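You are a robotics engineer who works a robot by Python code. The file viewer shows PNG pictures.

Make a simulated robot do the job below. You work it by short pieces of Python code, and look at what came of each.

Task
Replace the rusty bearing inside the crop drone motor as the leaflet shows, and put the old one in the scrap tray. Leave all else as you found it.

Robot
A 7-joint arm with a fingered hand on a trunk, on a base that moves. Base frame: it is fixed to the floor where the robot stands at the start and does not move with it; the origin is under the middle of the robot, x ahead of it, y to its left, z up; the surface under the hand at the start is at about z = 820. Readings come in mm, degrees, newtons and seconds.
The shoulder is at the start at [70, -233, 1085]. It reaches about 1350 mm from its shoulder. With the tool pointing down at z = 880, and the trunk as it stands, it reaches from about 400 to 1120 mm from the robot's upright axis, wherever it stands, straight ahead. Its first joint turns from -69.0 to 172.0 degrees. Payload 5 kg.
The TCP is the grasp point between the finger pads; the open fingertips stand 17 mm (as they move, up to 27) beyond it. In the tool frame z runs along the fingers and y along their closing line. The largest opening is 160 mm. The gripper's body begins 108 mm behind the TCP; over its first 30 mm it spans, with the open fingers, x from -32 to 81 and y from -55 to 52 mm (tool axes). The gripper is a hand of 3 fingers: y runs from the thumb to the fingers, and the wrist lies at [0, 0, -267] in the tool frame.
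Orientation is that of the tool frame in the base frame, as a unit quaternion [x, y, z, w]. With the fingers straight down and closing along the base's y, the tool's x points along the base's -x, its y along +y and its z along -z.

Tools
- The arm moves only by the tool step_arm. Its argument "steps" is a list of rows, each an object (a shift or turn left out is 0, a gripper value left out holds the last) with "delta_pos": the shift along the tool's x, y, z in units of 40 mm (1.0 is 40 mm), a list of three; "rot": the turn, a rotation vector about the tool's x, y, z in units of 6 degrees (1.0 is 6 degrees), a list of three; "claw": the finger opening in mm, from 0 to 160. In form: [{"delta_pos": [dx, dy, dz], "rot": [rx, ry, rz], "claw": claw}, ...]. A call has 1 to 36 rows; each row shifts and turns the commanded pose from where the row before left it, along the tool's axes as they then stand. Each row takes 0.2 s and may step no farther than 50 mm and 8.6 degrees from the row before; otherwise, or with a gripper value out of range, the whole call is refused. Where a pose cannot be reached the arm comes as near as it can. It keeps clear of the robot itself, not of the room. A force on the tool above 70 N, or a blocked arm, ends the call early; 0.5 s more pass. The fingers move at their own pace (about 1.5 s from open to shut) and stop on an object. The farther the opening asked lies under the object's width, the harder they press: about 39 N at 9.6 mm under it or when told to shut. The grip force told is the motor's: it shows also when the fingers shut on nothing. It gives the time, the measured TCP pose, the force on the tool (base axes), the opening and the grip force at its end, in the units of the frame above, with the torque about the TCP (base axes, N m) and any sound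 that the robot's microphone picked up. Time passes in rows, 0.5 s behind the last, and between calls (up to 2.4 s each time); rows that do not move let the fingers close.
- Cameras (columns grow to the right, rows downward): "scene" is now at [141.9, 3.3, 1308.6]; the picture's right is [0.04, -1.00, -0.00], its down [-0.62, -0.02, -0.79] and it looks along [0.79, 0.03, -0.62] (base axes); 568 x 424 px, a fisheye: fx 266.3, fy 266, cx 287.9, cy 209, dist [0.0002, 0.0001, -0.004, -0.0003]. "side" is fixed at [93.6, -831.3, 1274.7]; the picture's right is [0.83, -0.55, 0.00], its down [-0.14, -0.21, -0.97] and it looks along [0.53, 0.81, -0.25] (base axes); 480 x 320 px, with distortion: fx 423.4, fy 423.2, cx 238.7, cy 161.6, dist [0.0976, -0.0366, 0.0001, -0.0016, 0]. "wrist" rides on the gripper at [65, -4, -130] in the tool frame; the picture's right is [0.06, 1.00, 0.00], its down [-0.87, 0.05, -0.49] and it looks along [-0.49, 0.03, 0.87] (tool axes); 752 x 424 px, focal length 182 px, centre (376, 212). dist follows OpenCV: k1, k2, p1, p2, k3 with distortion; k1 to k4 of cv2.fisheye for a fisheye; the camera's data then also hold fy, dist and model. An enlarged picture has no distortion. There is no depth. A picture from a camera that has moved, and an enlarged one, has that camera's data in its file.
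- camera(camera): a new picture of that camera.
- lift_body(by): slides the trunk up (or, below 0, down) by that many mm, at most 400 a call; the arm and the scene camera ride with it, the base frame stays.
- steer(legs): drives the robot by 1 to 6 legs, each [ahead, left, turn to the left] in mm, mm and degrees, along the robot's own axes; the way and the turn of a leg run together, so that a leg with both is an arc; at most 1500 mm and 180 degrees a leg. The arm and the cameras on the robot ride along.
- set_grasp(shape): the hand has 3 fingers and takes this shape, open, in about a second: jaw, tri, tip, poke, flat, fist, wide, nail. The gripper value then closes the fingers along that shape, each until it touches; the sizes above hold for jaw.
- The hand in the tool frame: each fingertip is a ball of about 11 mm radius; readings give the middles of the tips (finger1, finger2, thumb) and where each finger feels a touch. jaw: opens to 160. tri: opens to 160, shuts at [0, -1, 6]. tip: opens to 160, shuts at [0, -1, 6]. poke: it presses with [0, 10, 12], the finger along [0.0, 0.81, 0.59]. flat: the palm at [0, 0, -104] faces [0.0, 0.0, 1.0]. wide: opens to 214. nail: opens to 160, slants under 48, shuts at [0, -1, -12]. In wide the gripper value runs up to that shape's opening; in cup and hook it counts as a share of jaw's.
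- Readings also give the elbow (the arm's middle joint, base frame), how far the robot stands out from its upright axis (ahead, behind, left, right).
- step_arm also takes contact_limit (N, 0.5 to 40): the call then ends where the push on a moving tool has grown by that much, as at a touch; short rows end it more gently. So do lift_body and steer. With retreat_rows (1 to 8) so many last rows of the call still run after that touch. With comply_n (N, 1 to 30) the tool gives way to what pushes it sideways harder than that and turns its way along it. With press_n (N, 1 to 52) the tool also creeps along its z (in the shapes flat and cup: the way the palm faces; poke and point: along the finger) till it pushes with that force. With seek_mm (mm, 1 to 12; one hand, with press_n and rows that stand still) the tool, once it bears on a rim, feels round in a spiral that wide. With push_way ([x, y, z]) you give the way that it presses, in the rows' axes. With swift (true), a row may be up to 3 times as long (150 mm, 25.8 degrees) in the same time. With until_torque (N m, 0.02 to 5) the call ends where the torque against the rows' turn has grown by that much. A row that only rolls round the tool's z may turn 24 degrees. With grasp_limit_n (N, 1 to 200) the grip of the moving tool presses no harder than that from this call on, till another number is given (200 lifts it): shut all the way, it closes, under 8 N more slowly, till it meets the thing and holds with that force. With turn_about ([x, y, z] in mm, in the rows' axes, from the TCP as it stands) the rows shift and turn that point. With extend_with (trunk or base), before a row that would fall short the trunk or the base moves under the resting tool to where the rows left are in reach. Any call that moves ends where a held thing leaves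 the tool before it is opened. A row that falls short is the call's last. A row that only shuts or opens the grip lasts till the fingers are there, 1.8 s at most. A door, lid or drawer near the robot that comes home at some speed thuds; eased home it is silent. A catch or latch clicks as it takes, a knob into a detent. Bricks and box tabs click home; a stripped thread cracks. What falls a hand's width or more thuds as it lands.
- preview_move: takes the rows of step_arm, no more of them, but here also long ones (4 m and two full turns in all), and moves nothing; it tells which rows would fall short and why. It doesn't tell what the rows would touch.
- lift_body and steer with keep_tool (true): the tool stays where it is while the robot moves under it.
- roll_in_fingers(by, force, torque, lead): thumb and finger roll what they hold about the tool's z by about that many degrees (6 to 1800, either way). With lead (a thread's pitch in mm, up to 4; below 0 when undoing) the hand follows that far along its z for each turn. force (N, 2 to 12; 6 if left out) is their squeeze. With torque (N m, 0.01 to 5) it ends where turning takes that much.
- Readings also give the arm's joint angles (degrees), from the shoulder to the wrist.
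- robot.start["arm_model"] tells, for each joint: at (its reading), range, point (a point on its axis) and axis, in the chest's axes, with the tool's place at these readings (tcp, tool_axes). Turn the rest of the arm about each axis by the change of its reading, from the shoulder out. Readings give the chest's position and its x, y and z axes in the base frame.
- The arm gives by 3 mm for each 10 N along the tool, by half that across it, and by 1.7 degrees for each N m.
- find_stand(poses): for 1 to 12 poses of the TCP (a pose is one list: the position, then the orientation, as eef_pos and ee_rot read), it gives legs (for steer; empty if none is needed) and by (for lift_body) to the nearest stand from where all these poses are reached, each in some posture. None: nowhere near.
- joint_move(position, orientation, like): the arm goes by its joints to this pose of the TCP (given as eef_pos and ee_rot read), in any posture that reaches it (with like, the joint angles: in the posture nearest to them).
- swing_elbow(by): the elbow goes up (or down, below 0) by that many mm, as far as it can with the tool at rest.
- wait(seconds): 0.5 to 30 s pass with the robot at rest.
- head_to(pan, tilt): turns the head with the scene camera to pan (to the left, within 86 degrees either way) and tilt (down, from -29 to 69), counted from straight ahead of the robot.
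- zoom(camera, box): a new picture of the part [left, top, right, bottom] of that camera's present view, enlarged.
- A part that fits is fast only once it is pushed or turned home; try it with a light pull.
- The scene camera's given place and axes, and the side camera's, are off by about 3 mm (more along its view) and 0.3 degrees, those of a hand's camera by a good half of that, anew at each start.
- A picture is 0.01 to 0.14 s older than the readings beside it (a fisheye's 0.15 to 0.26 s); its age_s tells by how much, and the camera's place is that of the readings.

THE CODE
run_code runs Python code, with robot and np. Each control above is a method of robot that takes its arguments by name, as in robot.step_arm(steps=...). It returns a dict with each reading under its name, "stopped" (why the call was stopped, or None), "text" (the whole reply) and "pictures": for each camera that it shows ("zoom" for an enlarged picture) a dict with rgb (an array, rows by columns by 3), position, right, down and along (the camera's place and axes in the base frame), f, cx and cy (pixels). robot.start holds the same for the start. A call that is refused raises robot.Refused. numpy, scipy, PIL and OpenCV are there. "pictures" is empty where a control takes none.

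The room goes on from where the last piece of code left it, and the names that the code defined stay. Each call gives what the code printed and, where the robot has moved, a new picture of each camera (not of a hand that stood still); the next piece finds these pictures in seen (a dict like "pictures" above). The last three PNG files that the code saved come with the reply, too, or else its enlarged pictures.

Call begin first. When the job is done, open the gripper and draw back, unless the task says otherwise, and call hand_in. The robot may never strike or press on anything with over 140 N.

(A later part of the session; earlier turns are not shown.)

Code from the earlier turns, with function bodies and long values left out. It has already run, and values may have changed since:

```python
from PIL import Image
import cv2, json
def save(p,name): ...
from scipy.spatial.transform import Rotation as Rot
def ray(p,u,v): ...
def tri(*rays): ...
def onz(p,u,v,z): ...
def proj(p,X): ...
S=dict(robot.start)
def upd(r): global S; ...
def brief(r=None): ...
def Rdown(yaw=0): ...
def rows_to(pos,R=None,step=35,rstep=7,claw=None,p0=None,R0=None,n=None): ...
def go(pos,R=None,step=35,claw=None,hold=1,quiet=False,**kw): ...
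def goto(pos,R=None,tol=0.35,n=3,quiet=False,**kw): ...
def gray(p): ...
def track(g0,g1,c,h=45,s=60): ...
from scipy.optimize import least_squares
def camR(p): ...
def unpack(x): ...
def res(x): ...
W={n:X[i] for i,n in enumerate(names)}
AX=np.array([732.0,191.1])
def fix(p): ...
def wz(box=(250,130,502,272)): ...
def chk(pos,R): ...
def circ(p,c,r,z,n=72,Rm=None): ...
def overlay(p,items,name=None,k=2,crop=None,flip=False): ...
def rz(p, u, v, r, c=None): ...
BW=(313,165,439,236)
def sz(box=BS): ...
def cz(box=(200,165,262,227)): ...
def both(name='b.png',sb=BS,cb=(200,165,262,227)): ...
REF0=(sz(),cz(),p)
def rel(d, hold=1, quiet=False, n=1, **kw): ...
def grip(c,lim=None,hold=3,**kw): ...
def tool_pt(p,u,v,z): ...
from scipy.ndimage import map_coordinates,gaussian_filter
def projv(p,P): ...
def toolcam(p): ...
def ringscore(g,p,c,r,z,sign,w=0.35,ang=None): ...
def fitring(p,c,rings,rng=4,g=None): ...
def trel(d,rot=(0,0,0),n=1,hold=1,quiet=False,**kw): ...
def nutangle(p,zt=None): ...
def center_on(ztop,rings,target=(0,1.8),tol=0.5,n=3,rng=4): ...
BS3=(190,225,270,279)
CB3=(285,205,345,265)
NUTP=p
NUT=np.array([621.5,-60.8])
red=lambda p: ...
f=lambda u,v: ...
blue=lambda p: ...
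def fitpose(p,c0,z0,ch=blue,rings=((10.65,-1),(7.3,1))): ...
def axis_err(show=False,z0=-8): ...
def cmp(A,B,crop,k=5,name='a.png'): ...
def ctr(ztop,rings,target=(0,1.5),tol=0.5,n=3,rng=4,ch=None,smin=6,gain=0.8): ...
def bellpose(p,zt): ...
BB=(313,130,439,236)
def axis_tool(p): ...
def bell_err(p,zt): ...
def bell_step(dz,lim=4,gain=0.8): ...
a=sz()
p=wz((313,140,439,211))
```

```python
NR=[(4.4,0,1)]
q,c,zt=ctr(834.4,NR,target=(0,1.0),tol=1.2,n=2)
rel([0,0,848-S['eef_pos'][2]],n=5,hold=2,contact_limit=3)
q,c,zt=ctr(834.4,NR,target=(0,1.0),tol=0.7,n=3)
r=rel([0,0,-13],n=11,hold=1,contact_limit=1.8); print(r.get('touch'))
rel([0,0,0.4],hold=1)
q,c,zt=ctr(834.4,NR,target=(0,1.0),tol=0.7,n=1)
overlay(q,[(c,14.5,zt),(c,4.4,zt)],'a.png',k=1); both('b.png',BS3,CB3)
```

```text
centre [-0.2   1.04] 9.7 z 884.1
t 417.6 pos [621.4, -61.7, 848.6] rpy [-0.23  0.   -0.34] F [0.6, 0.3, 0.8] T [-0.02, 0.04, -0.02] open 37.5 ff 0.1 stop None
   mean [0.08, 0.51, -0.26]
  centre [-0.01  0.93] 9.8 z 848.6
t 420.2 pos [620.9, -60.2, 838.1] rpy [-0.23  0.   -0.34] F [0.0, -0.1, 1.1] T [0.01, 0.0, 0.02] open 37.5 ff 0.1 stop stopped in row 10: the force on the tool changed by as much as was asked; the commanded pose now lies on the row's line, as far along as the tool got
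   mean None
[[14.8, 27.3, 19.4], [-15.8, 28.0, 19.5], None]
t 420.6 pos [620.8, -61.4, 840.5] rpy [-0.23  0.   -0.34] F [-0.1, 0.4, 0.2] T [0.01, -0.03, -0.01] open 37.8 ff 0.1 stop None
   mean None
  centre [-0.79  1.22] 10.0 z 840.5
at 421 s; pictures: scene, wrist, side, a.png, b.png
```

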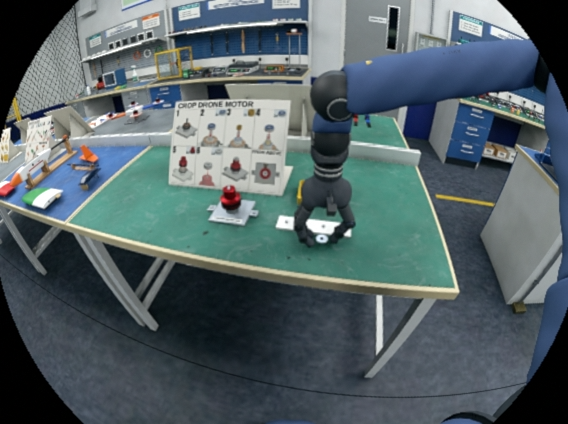

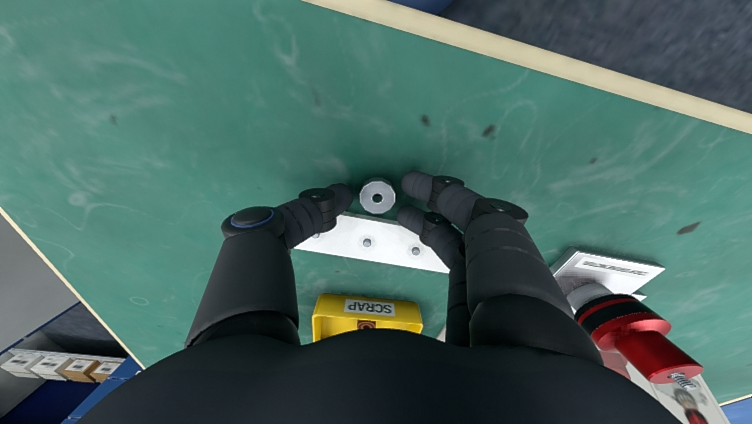

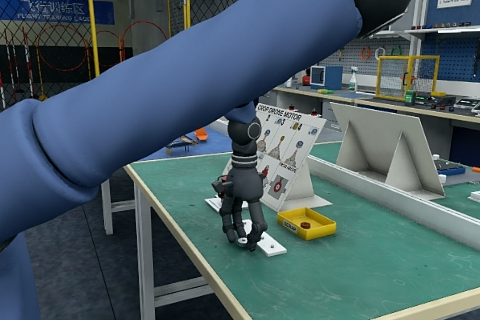

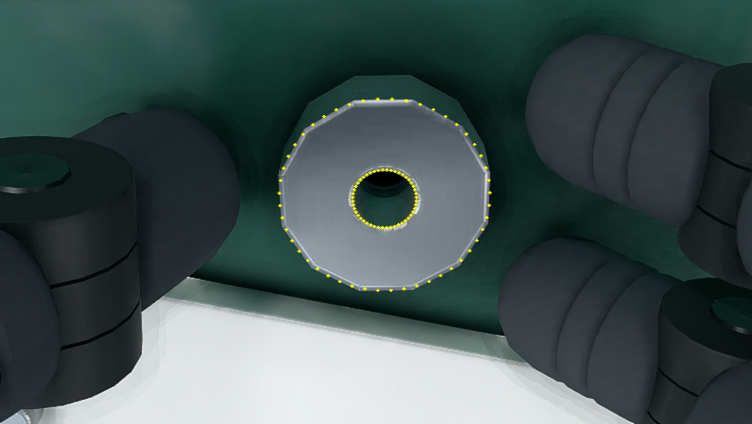

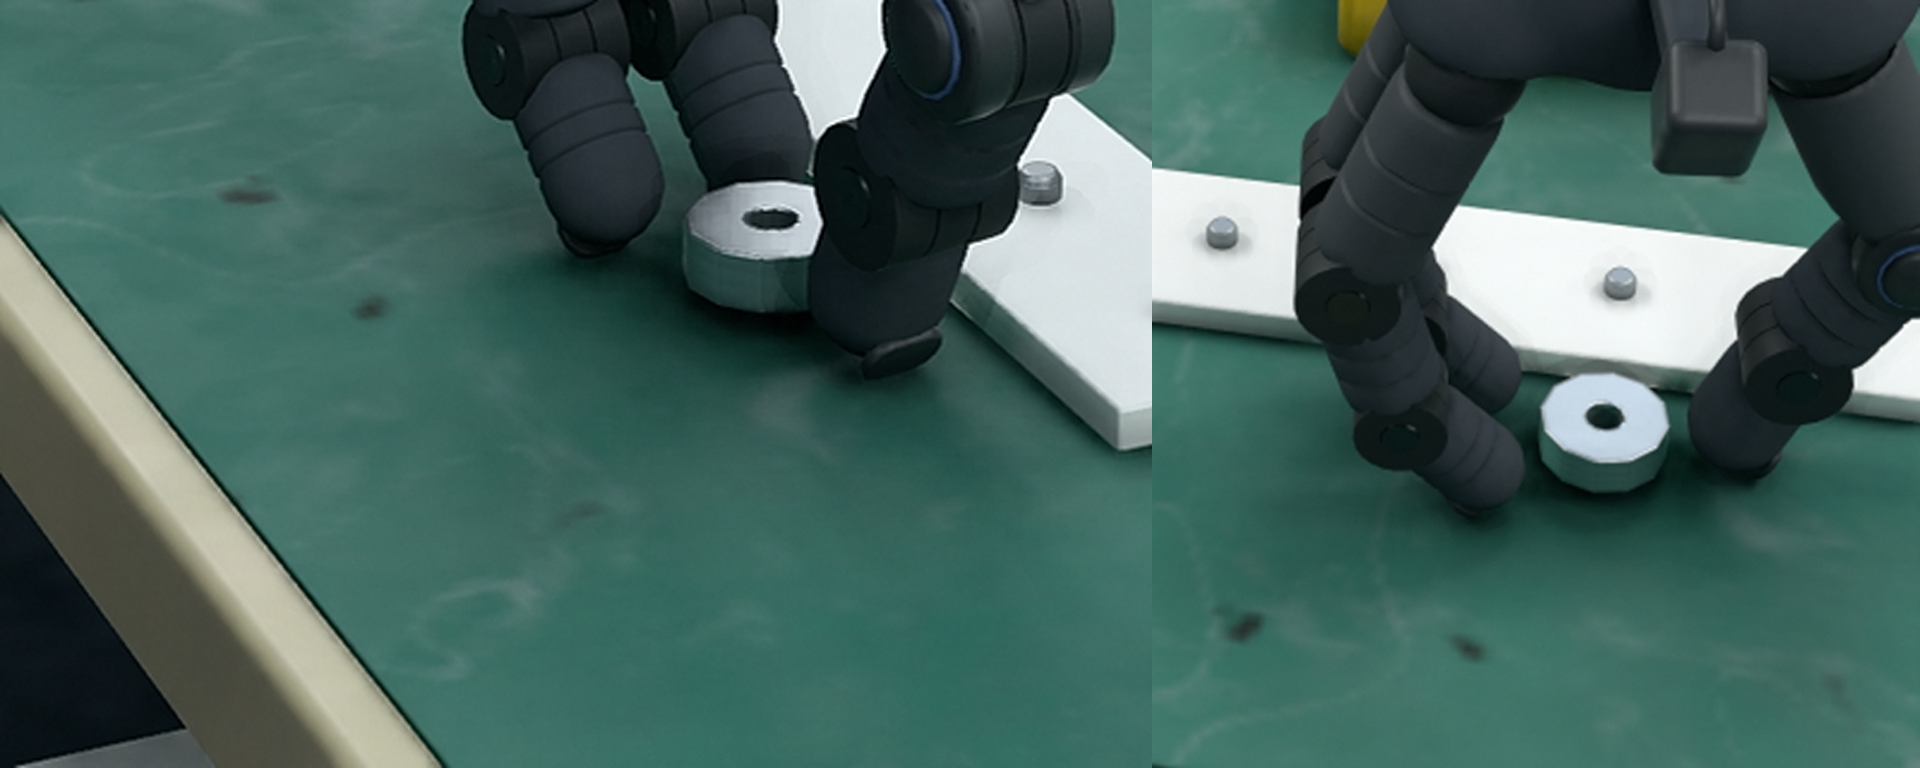

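```python
grip(25,6,hold=1)
r=rel([0.3,0,-3],n=5,hold=1,contact_limit=1.8); print(r.get('touch'))
grip(0,6,hold=5)
r=rel([0,0,10],n=3,hold=3); print(r.get('touch'))
def nutpose(p,z0=4,c0=(0,1)):
    q=toolcam(p); g=gaussian_filter(gray(p),0.8)
    c,s=fitring(q,c0,[(4.4,z0,1)]); return c,s
p=wz(BW); print(nutpose(p)); overlay(p,[],'a.png'); both('b.png',BS3,CB3)
```

```text
t 421.8 pos [620.7, -61.4, 840.2] rpy [-0.23  0.   -0.34] F [0.5, 0.2, -0.3] T [-0.02, 0.03, 0.0] open 25.2 ff 0.0 stop None
   mean [-0.09, 0.05, -0.25] [[14.5, 22.7, 6.3], [-14.7, 22.9, 6.4], [-0.8, -24.1, 5.3]] []
t 422.8 pos [621.9, -62.2, 838.7] rpy [-0.34  0.   -0.46] F [0.0, -0.3, 0.3] T [0.0, 0.0, 0.0] open 25.2 ff 0.0 stop stopped in row 3: the force on the tool changed by as much as was asked; the commanded pose now lies on the row's line, as far along as the tool got
   mean None
[[15.1, 21.4, 18.7], None, None]
t 424.4 pos [621.8, -62.2, 838.5] rpy [-0.34  0.   -0.34] F [-0.3, -0.8, 0.1] T [0.0, -0.01, 0.01] open 17.1 ff 6.1 stop None
   mean [0.0, 0.07, 0.75] [[15.2, 19.6, 6.3], [-14.9, 18.0, 5.4], [0.5, -19.9, 4.1]] [('touch', [[8.0, 12.3, 5.4], [-9.8, 13.2, 7.8], [-0.2, -10.0, 5.4]])]
t 425.7 pos [621.9, -62.3, 846.9] rpy [-0.34  0.   -0.34] F [0.1, -0.9, -0.1] T [0.04, -0.02, 0.01] open 17.0 ff 6.0 stop None
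   mean [-0.19, 0.32, -0.09]
[[9.2, 12.6, 5.5], [-8.8, 11.9, 6.0], [0.7, -9.5, 4.6]]
(array([-0.55,  3.05]), np.float64(9.067736625671387))
at 426 s; pictures: scene, wrist, side, a.png, b.png
```

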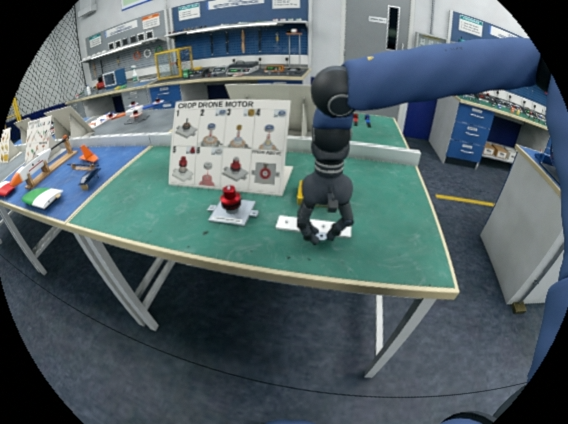

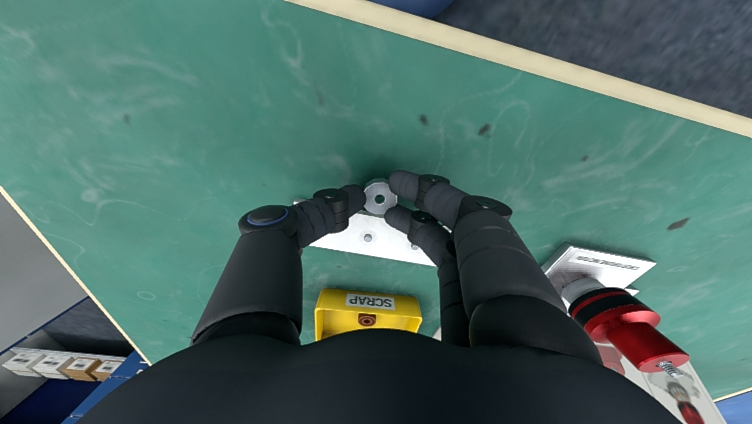

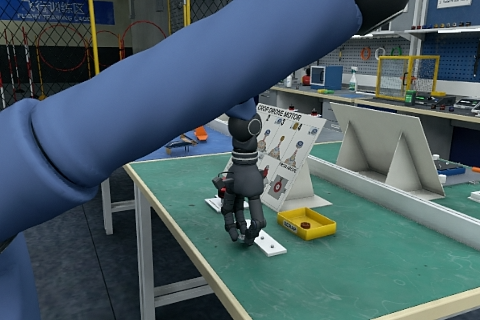

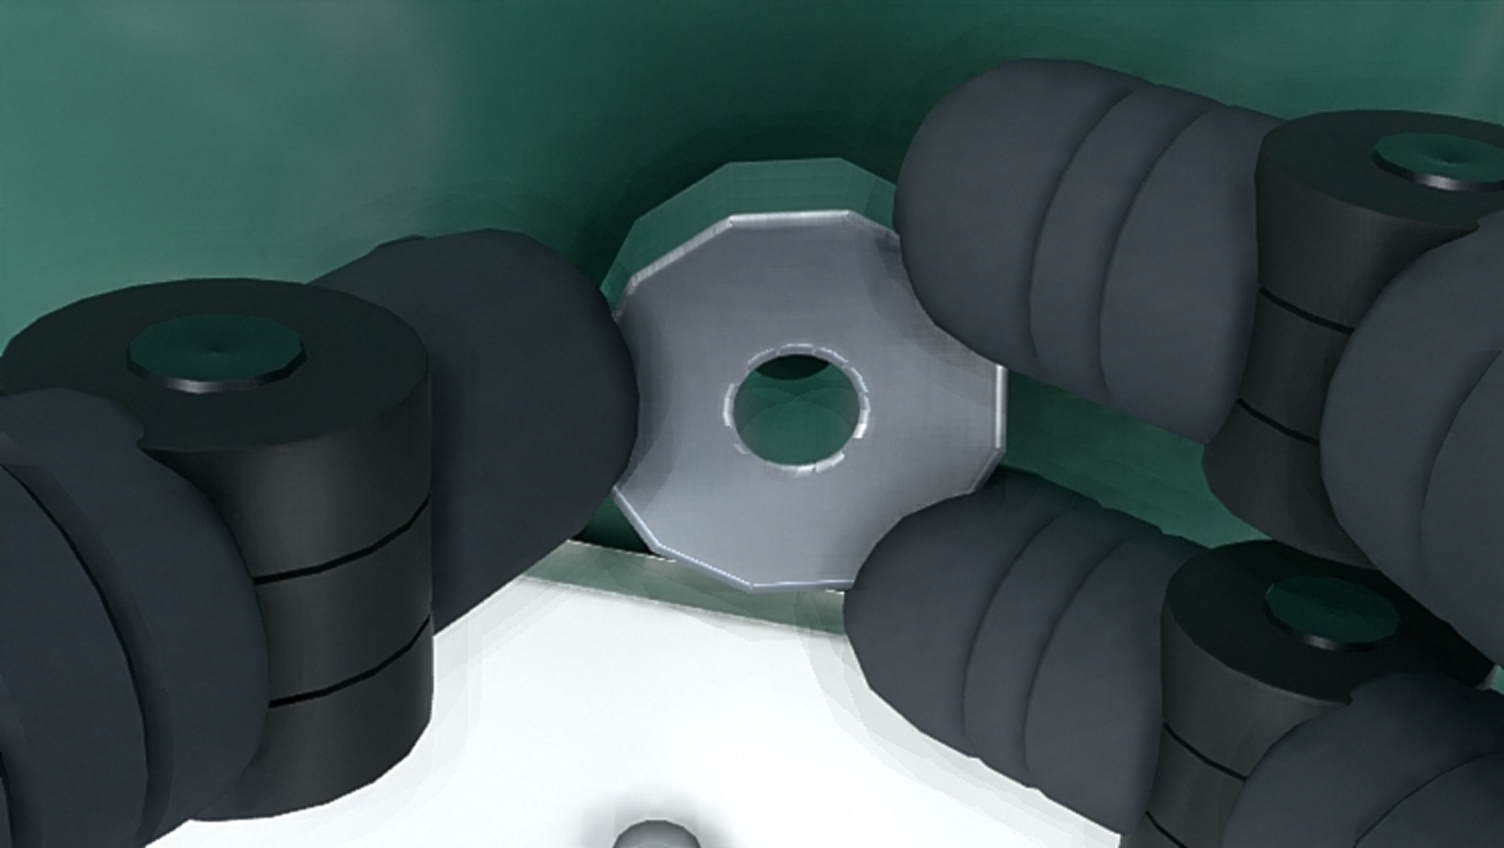

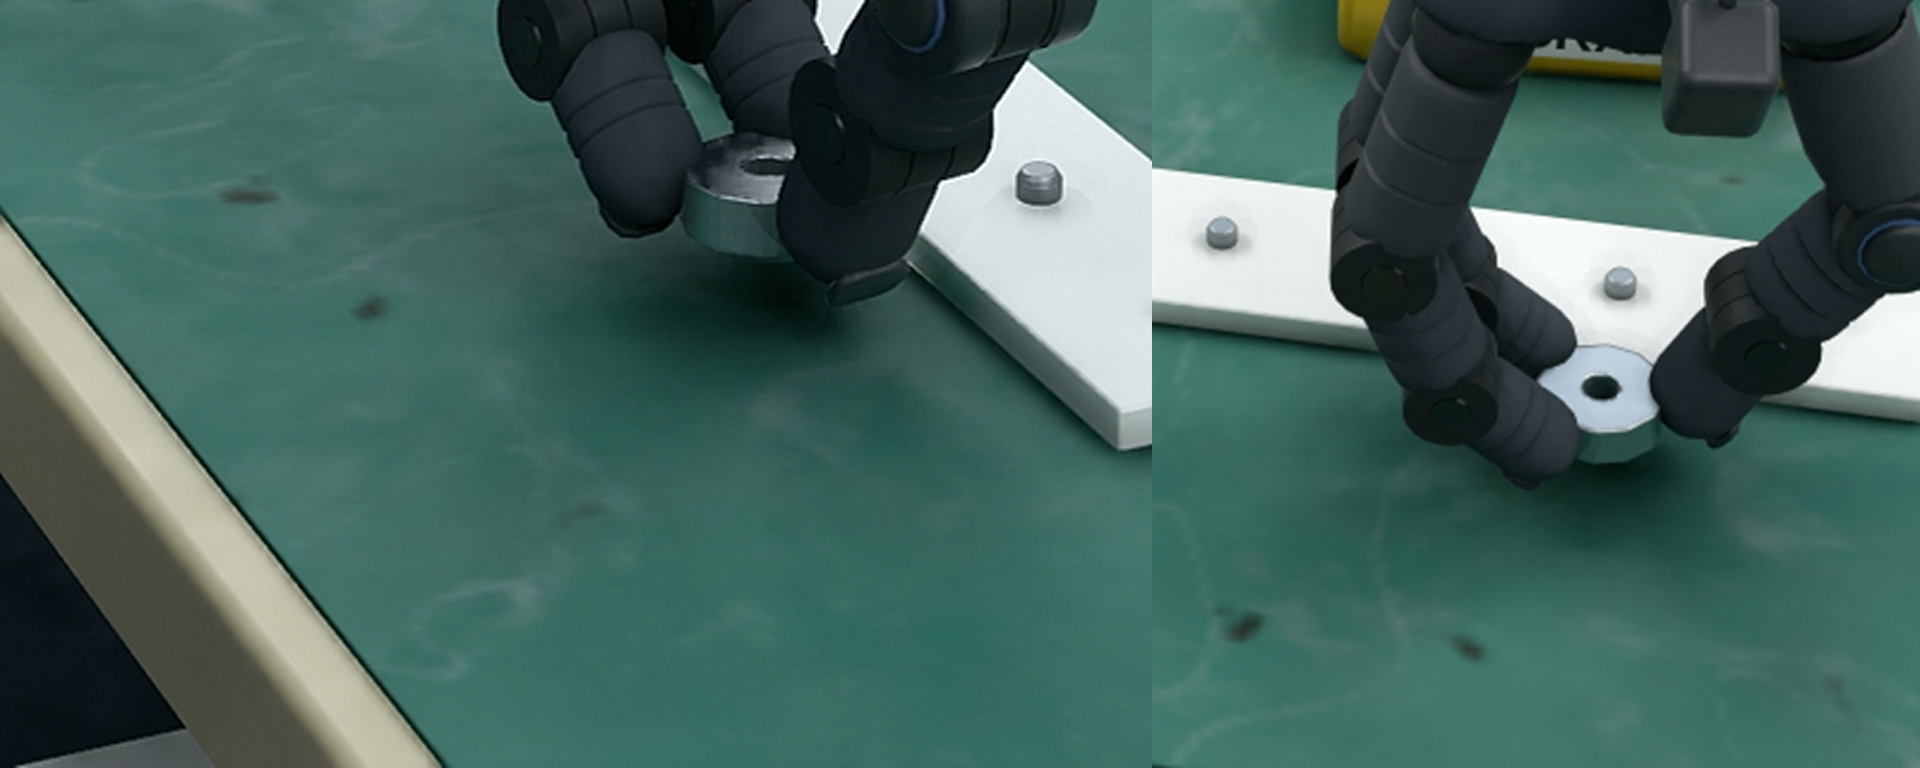

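```python
go([625,-50,955],Rdown(0),step=15,hold=0,quiet=True)
go([731.5,188,955],Rdown(0),step=15,hold=2)
p=wz(BW); c,s=nutpose(p); print(c,s); NC=c
trel([0,0,0],(0,0,-250),n=22,hold=3,turn_about=[c[0],c[1],10]); print(S['joint angles'],S.get('touch'))
p=wz(BB); print(nutpose(p)); overlay(p,[(AX,2.7,915),(W['SL'],4.5,833.7)],'a.png'); both()
```

```text
t 431.9 pos [734.1, 188.8, 955.3] rpy [ 0.23 -0.34  0.11] F [0.4, 0.3, 0.0] T [0.01, 0.0, 0.02] open 17.3 ff 6.5 stop None
[-0.4   2.99] 8.417741775512695
t 437.0 pos [730.8, 194.7, 954.4] rpy [   0.4     0.27 -110.11] F [0.3, -0.2, -0.2] T [-0.02, 0.0, -0.03] open 17.3 ff 6.1 stop None
   mean [0.05, -0.09, -0.44]
[139.9, -7.4, -133.3, 92.2, -36.0, 47.1, -146.1] [[8.8, 11.8, 5.9], [-8.7, 11.7, 5.4], [-0.2, -10.5, 5.4]]
(array([-0.45,  2.95]), np.float64(11.037760734558105))
at 437 s; pictures: scene, wrist, side, a.png, b.png
```

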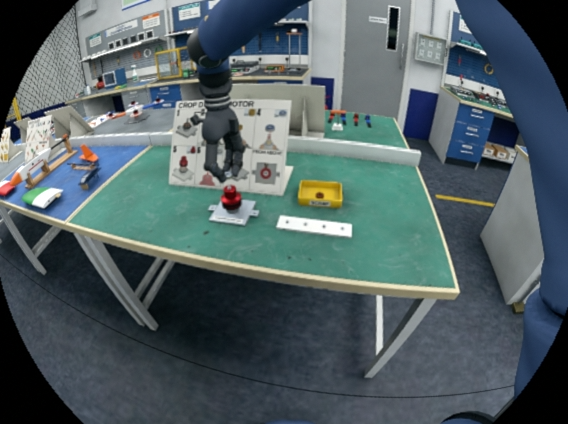

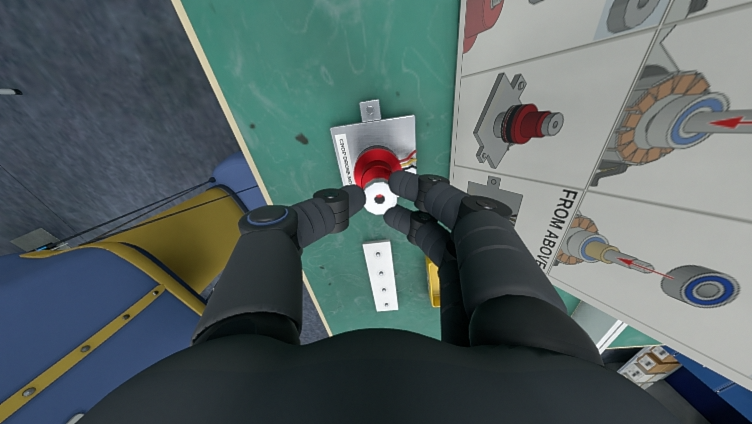

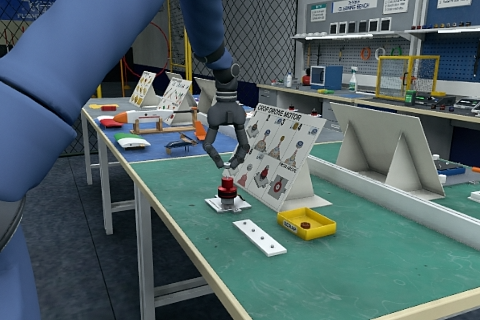

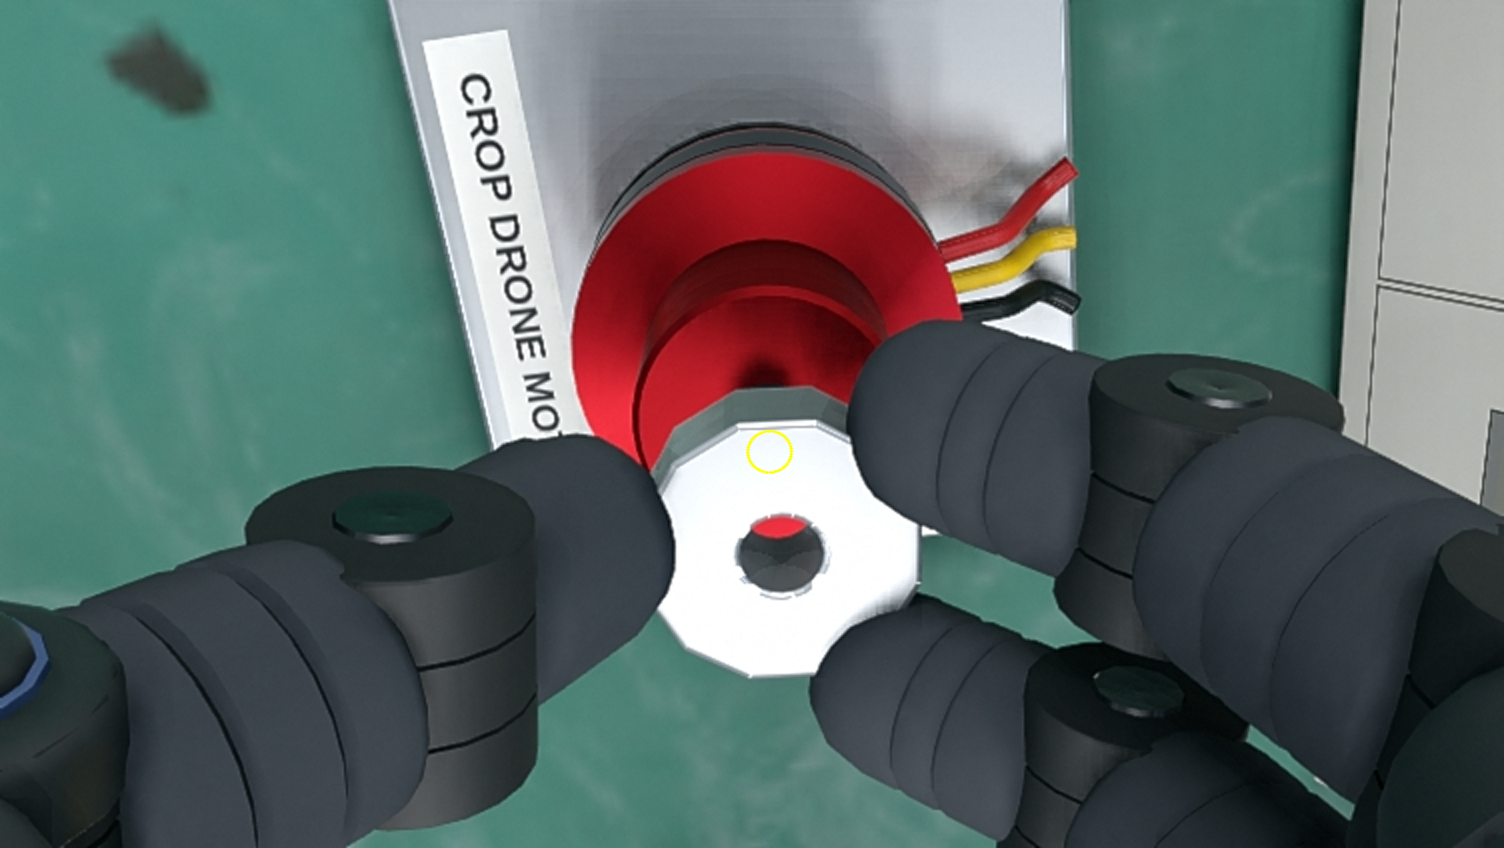

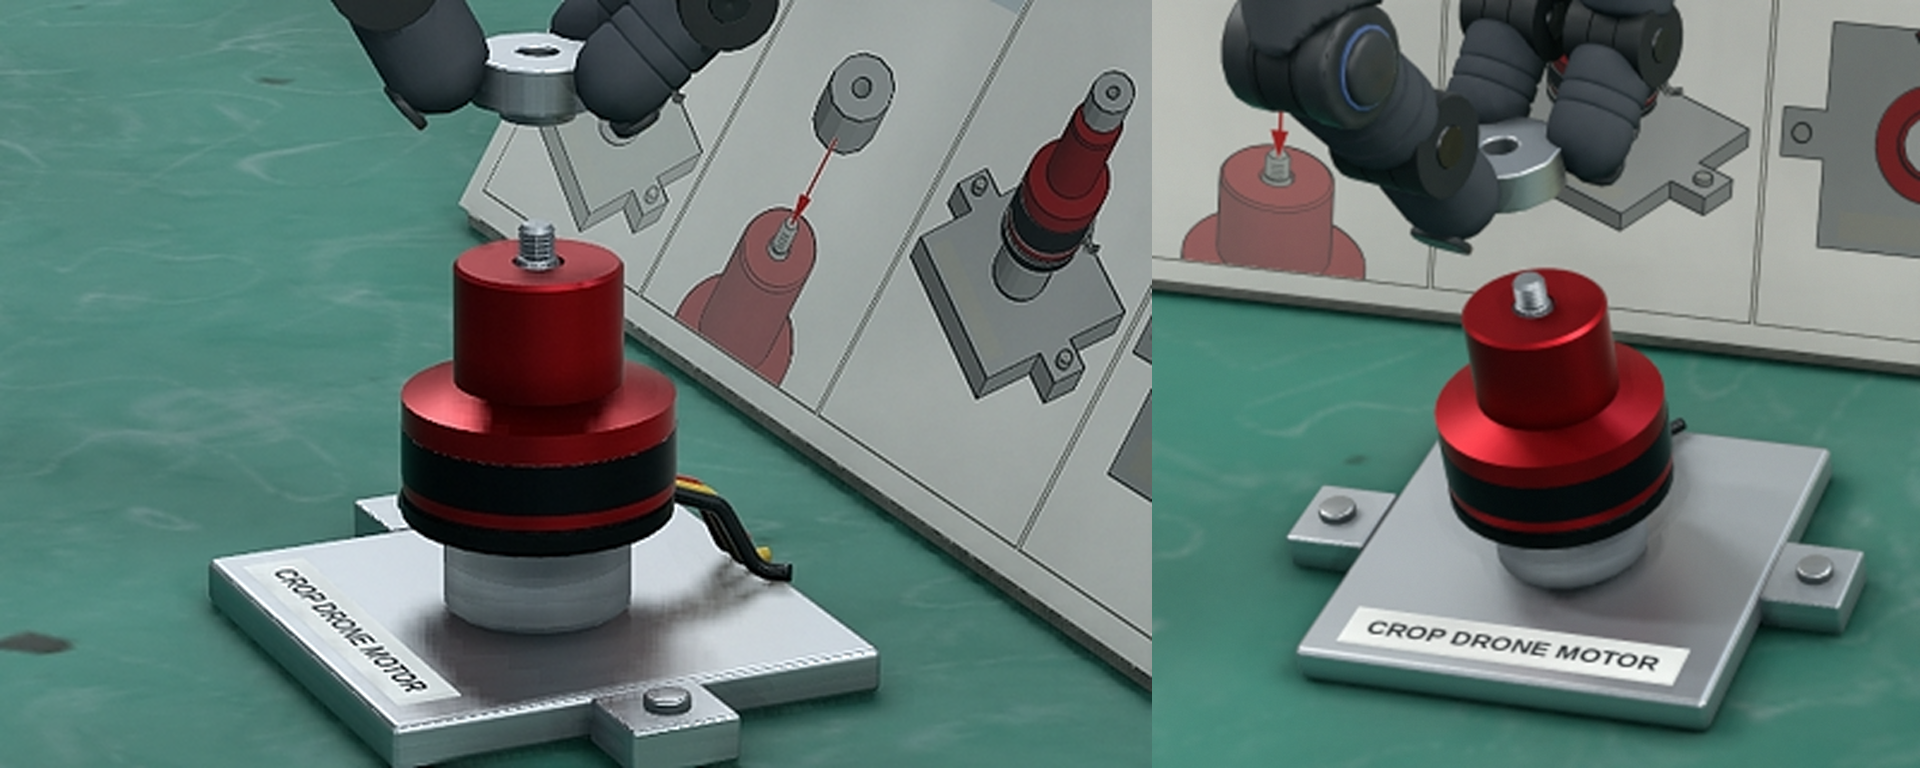

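```python
rel([0,0,-16],n=4,hold=4)
p=wz(BW); PN=p; overlay(p,[],'a.png',k=3,crop=(250,40,540,330))
a=sz(); b=cz(); SN=a; CN=b
f5=lambda p,crop,k:cv2.resize(np.ascontiguousarray(p['rgb'][crop[1]:crop[3],crop[0]:crop[2]]),None,fx=k,fy=k,interpolation=cv2.INTER_CUBIC)
Image.fromarray(np.hstack([f5(a,(175,30,275,130),8),f5(b,(200,105,360,265),5)])).save('b.png')
```

```text
t 438.7 pos [728.9, 193.8, 938.2] rpy [   0.4     0.   -109.95] F [0.3, 0.9, 0.1] T [-0.01, 0.01, 0.01] open 17.3 ff 6.3 stop None
   mean [-0.2, -0.05, -0.11]
at 439 s; pictures: scene, wrist, side, a.png, b.png
```

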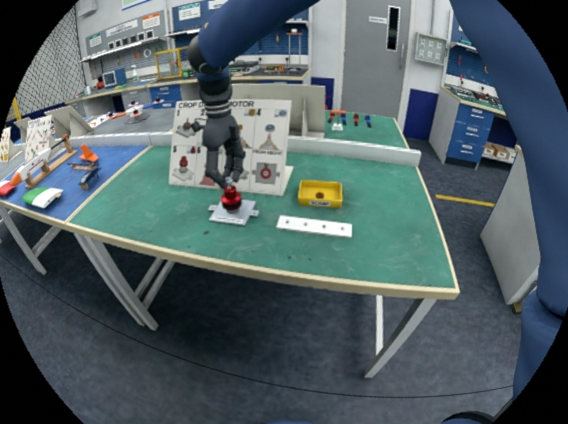

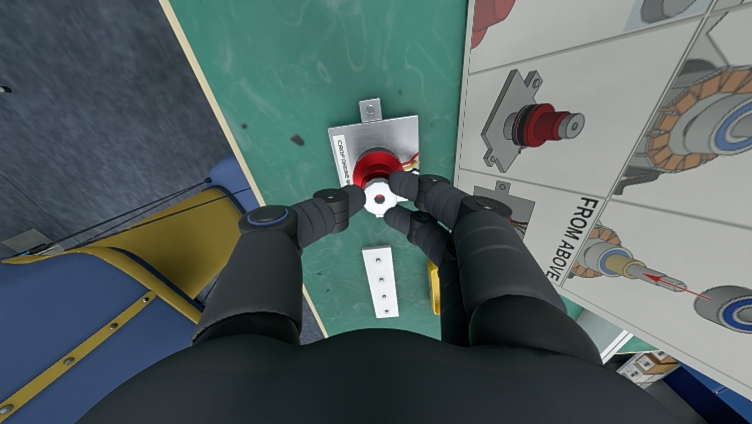

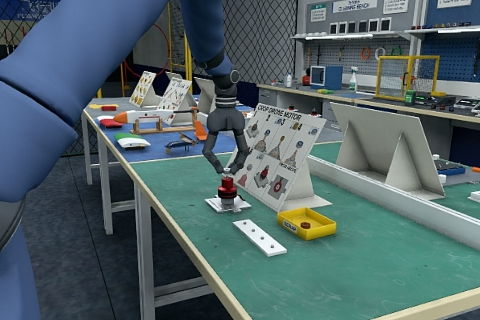

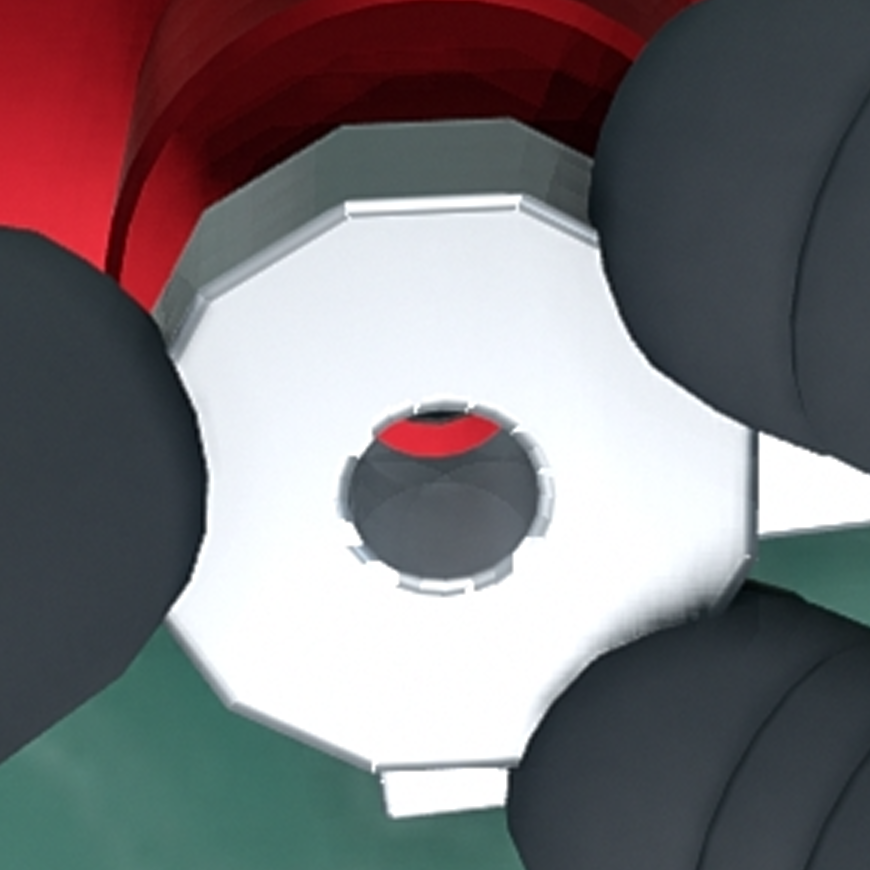

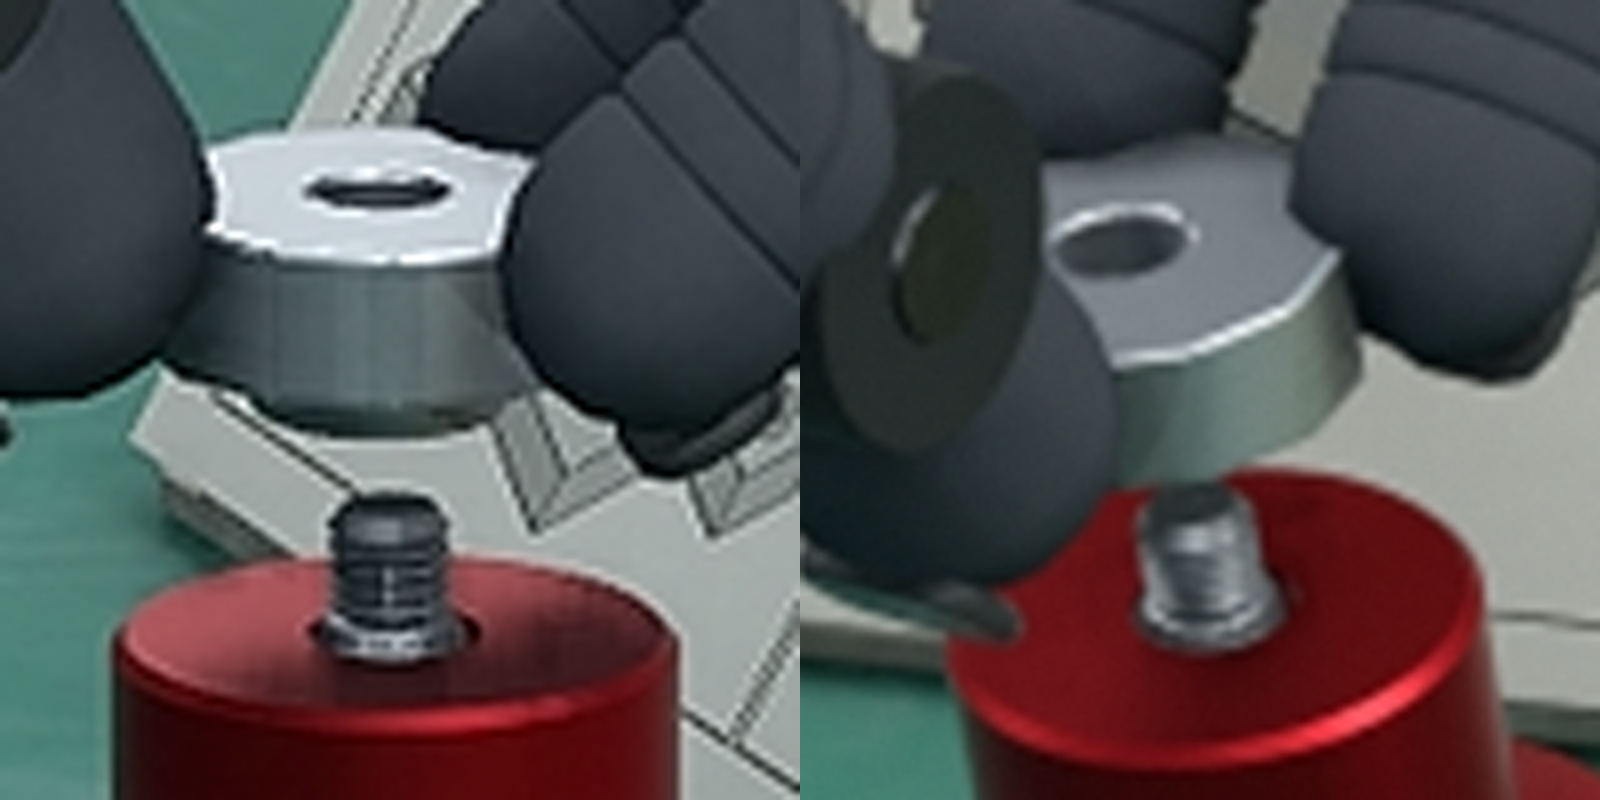

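```python
def pnp(q,pts,R=14.5,H=9.6,x0=(0,1,4,0,0,0)):
    def res(x):
        Rm=Rot.from_rotvec([x[3],x[4],0],degrees=True); out=[]
        for k,b,u,v in pts:
            a=np.radians(x[5]+30*k); P=x[:3]+Rm.apply([R*np.cos(a),R*np.sin(a),H*b]); out+=list(projv(q,P)-[u,v])
        return out
    s=least_squares(res,np.array(x0,float)); return s.x,np.sqrt(np.mean(s.fun**2))
# k counts corners from tool +x toward +y
lv=[(-1,0,680,218),(0,0,797,218),(-2,0,580,277),(-3,0,529,369),(-4,0,535,470),(-5,0,596,554),(-6,0,692,599),(5,0,799,597),(4,0,891,550),(3,0,950,466),(2,0,952,362),(1,0,895,272),(-1,1,682,170),(0,1,795,168),(-2,1,590,222),(1,1,887,217)]
print('level',pnp(toolcam(NUTP),[(k,b,(u+.5)/2-.5,(v+.5)/2-.5) for k,b,u,v in lv],x0=(0,0,4,0,0,10)))
nw=[(-1,0,345,201),(0,0,521,195),(-2,0,200,294),(-5,0,228,708),(-6,0,373,773),(3,0,759,562),(-1,1,339,124),(0,1,511,117),(-2,1,205,210)]
xn,e=pnp(toolcam(PN),[(k,b,250+(u+.5)/3-.5,40+(v+.5)/3-.5) for k,b,u,v in nw],x0=(0,3,4,0,0,10)); print('now',xn,e)
TIP=np.array([732,191.1,915.0])
def relray(p,uv,uvtip):
    d=proj(p,TIP)-np.array(uvtip); return ray(p,*(np.array(uv)+d))
fs=lambda u,v:(175+u/8,30+v/8); fc=lambda u,v:(200+(u-800)/5,105+v/5)
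top,e=tri(relray(SN,fs(378,189),fs(388,505)),relray(CN,fc(1120,245),fc(1193,505))); print('top hole',top,e)
Rt=Rot.from_quat(S['ee_rot']); nax=Rt.apply(Rot.from_rotvec([xn[3],xn[4],0],degrees=True).apply([0,0,1])); print('axis down',nax,'hub',top+13.4*nax, 'side tilt',np.degrees(nax@SN['right']))
print('by wrist',np.array(S['eef_pos'])+Rt.apply(xn[:3]))
```

```text
level (array([-0.16, -0.7 ,  1.42,  0.07,  0.08, 10.48]), np.float64(0.5041747701758243))
now [0.87 2.87 0.61 0.96 0.73 8.98] 0.5422586012381855
top hole [732.8  193.27 934.93] [0.02, 0.02]
axis down [-0.01  0.02 -1.  ] hub [732.71 193.56 921.53] side tilt -0.9818214136227679
by wrist [731.89 193.64 937.6 ]
at 439 s; pictures: none, as the robot has not moved
```

```python
rel([-0.6,-2.3,-3],n=2,hold=4)
def look2(name='b.png'):
    a=sz(); b=cz(); Image.fromarray(np.hstack([f5(a,(175,30,275,130),8),f5(b,(200,105,360,265),5)])).save(name); return a,b
SN,CN=look2()
```

```text
t 440.0 pos [729.6, 191.4, 934.9] rpy [   0.4     0.   -109.95] F [-0.3, 0.3, -0.5] T [0.0, -0.01, 0.01] open 17.3 ff 5.9 stop None
   mean [-0.08, -0.19, -0.31]
at 440 s; pictures: scene, wrist, side, b.png
```

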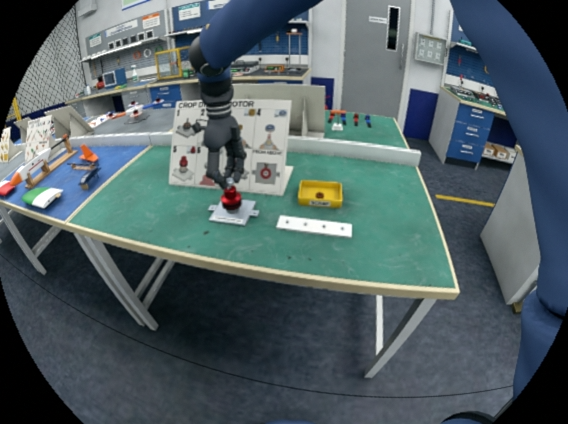

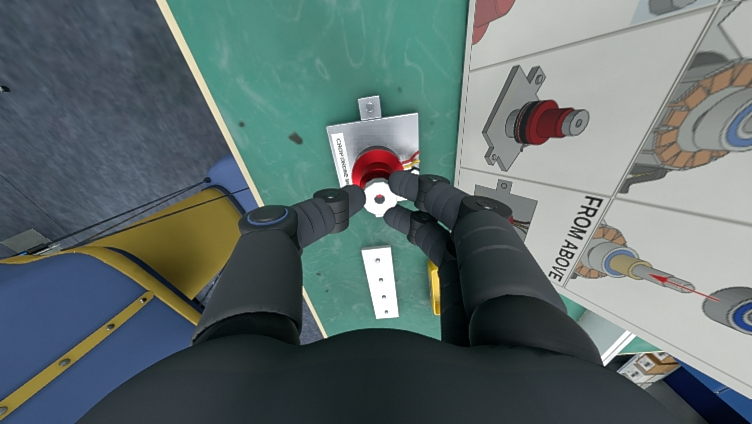

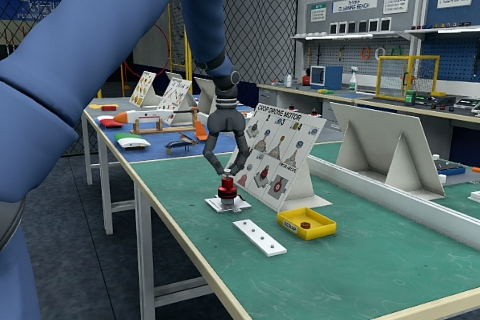

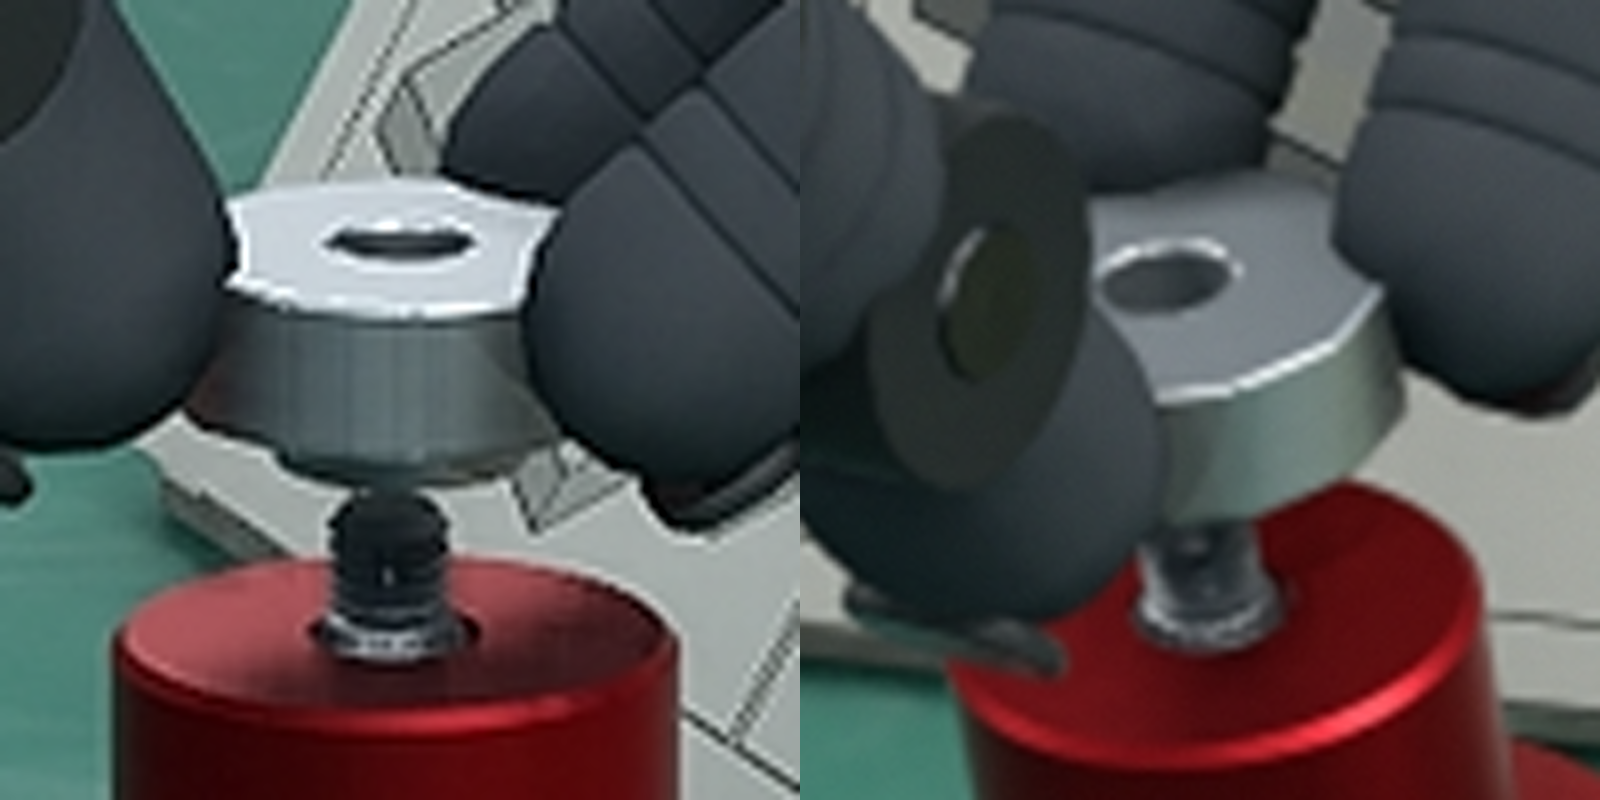

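```python
top,e=tri(relray(SN,fs(399,242),fs(388,505)),relray(CN,fc(1163,279),fc(1192,503))); print(top)
rel([-0.2,0.4,0],hold=1)
r=rel([0,0,-9],n=9,hold=3,contact_limit=2.0); print(r.get('touch'))
SN,CN=look2(); p=wz(BW); print(nutpose(p,c0=(0,3))); save(p,'a.png')
```

```text
[732.76 190.74 932.15]
t 440.5 pos [729.5, 191.6, 934.8] rpy [   0.4     0.   -109.95] F [1.5, 0.4, 0.0] T [0.01, -0.03, -0.02] open 17.3 ff 5.9 stop None
   mean None
t 442.4 pos [729.2, 190.9, 929.9] rpy [   0.4     0.   -109.95] F [-1.6, -1.0, 0.5] T [0.01, 0.01, 0.0] open 17.4 ff 5.7 stop stopped in row 7: the force on the tool changed by as much as was asked; the commanded pose now lies on the row's line, as far along as the tool got
   mean None
[[9.2, 11.6, 6.0], [-8.5, 10.5, 6.3], [-0.2, -10.0, 4.1]]
(array([-0.49,  2.76]), np.float64(12.115941047668457))
at 442 s; pictures: scene, wrist, side, b.png, a.png
```

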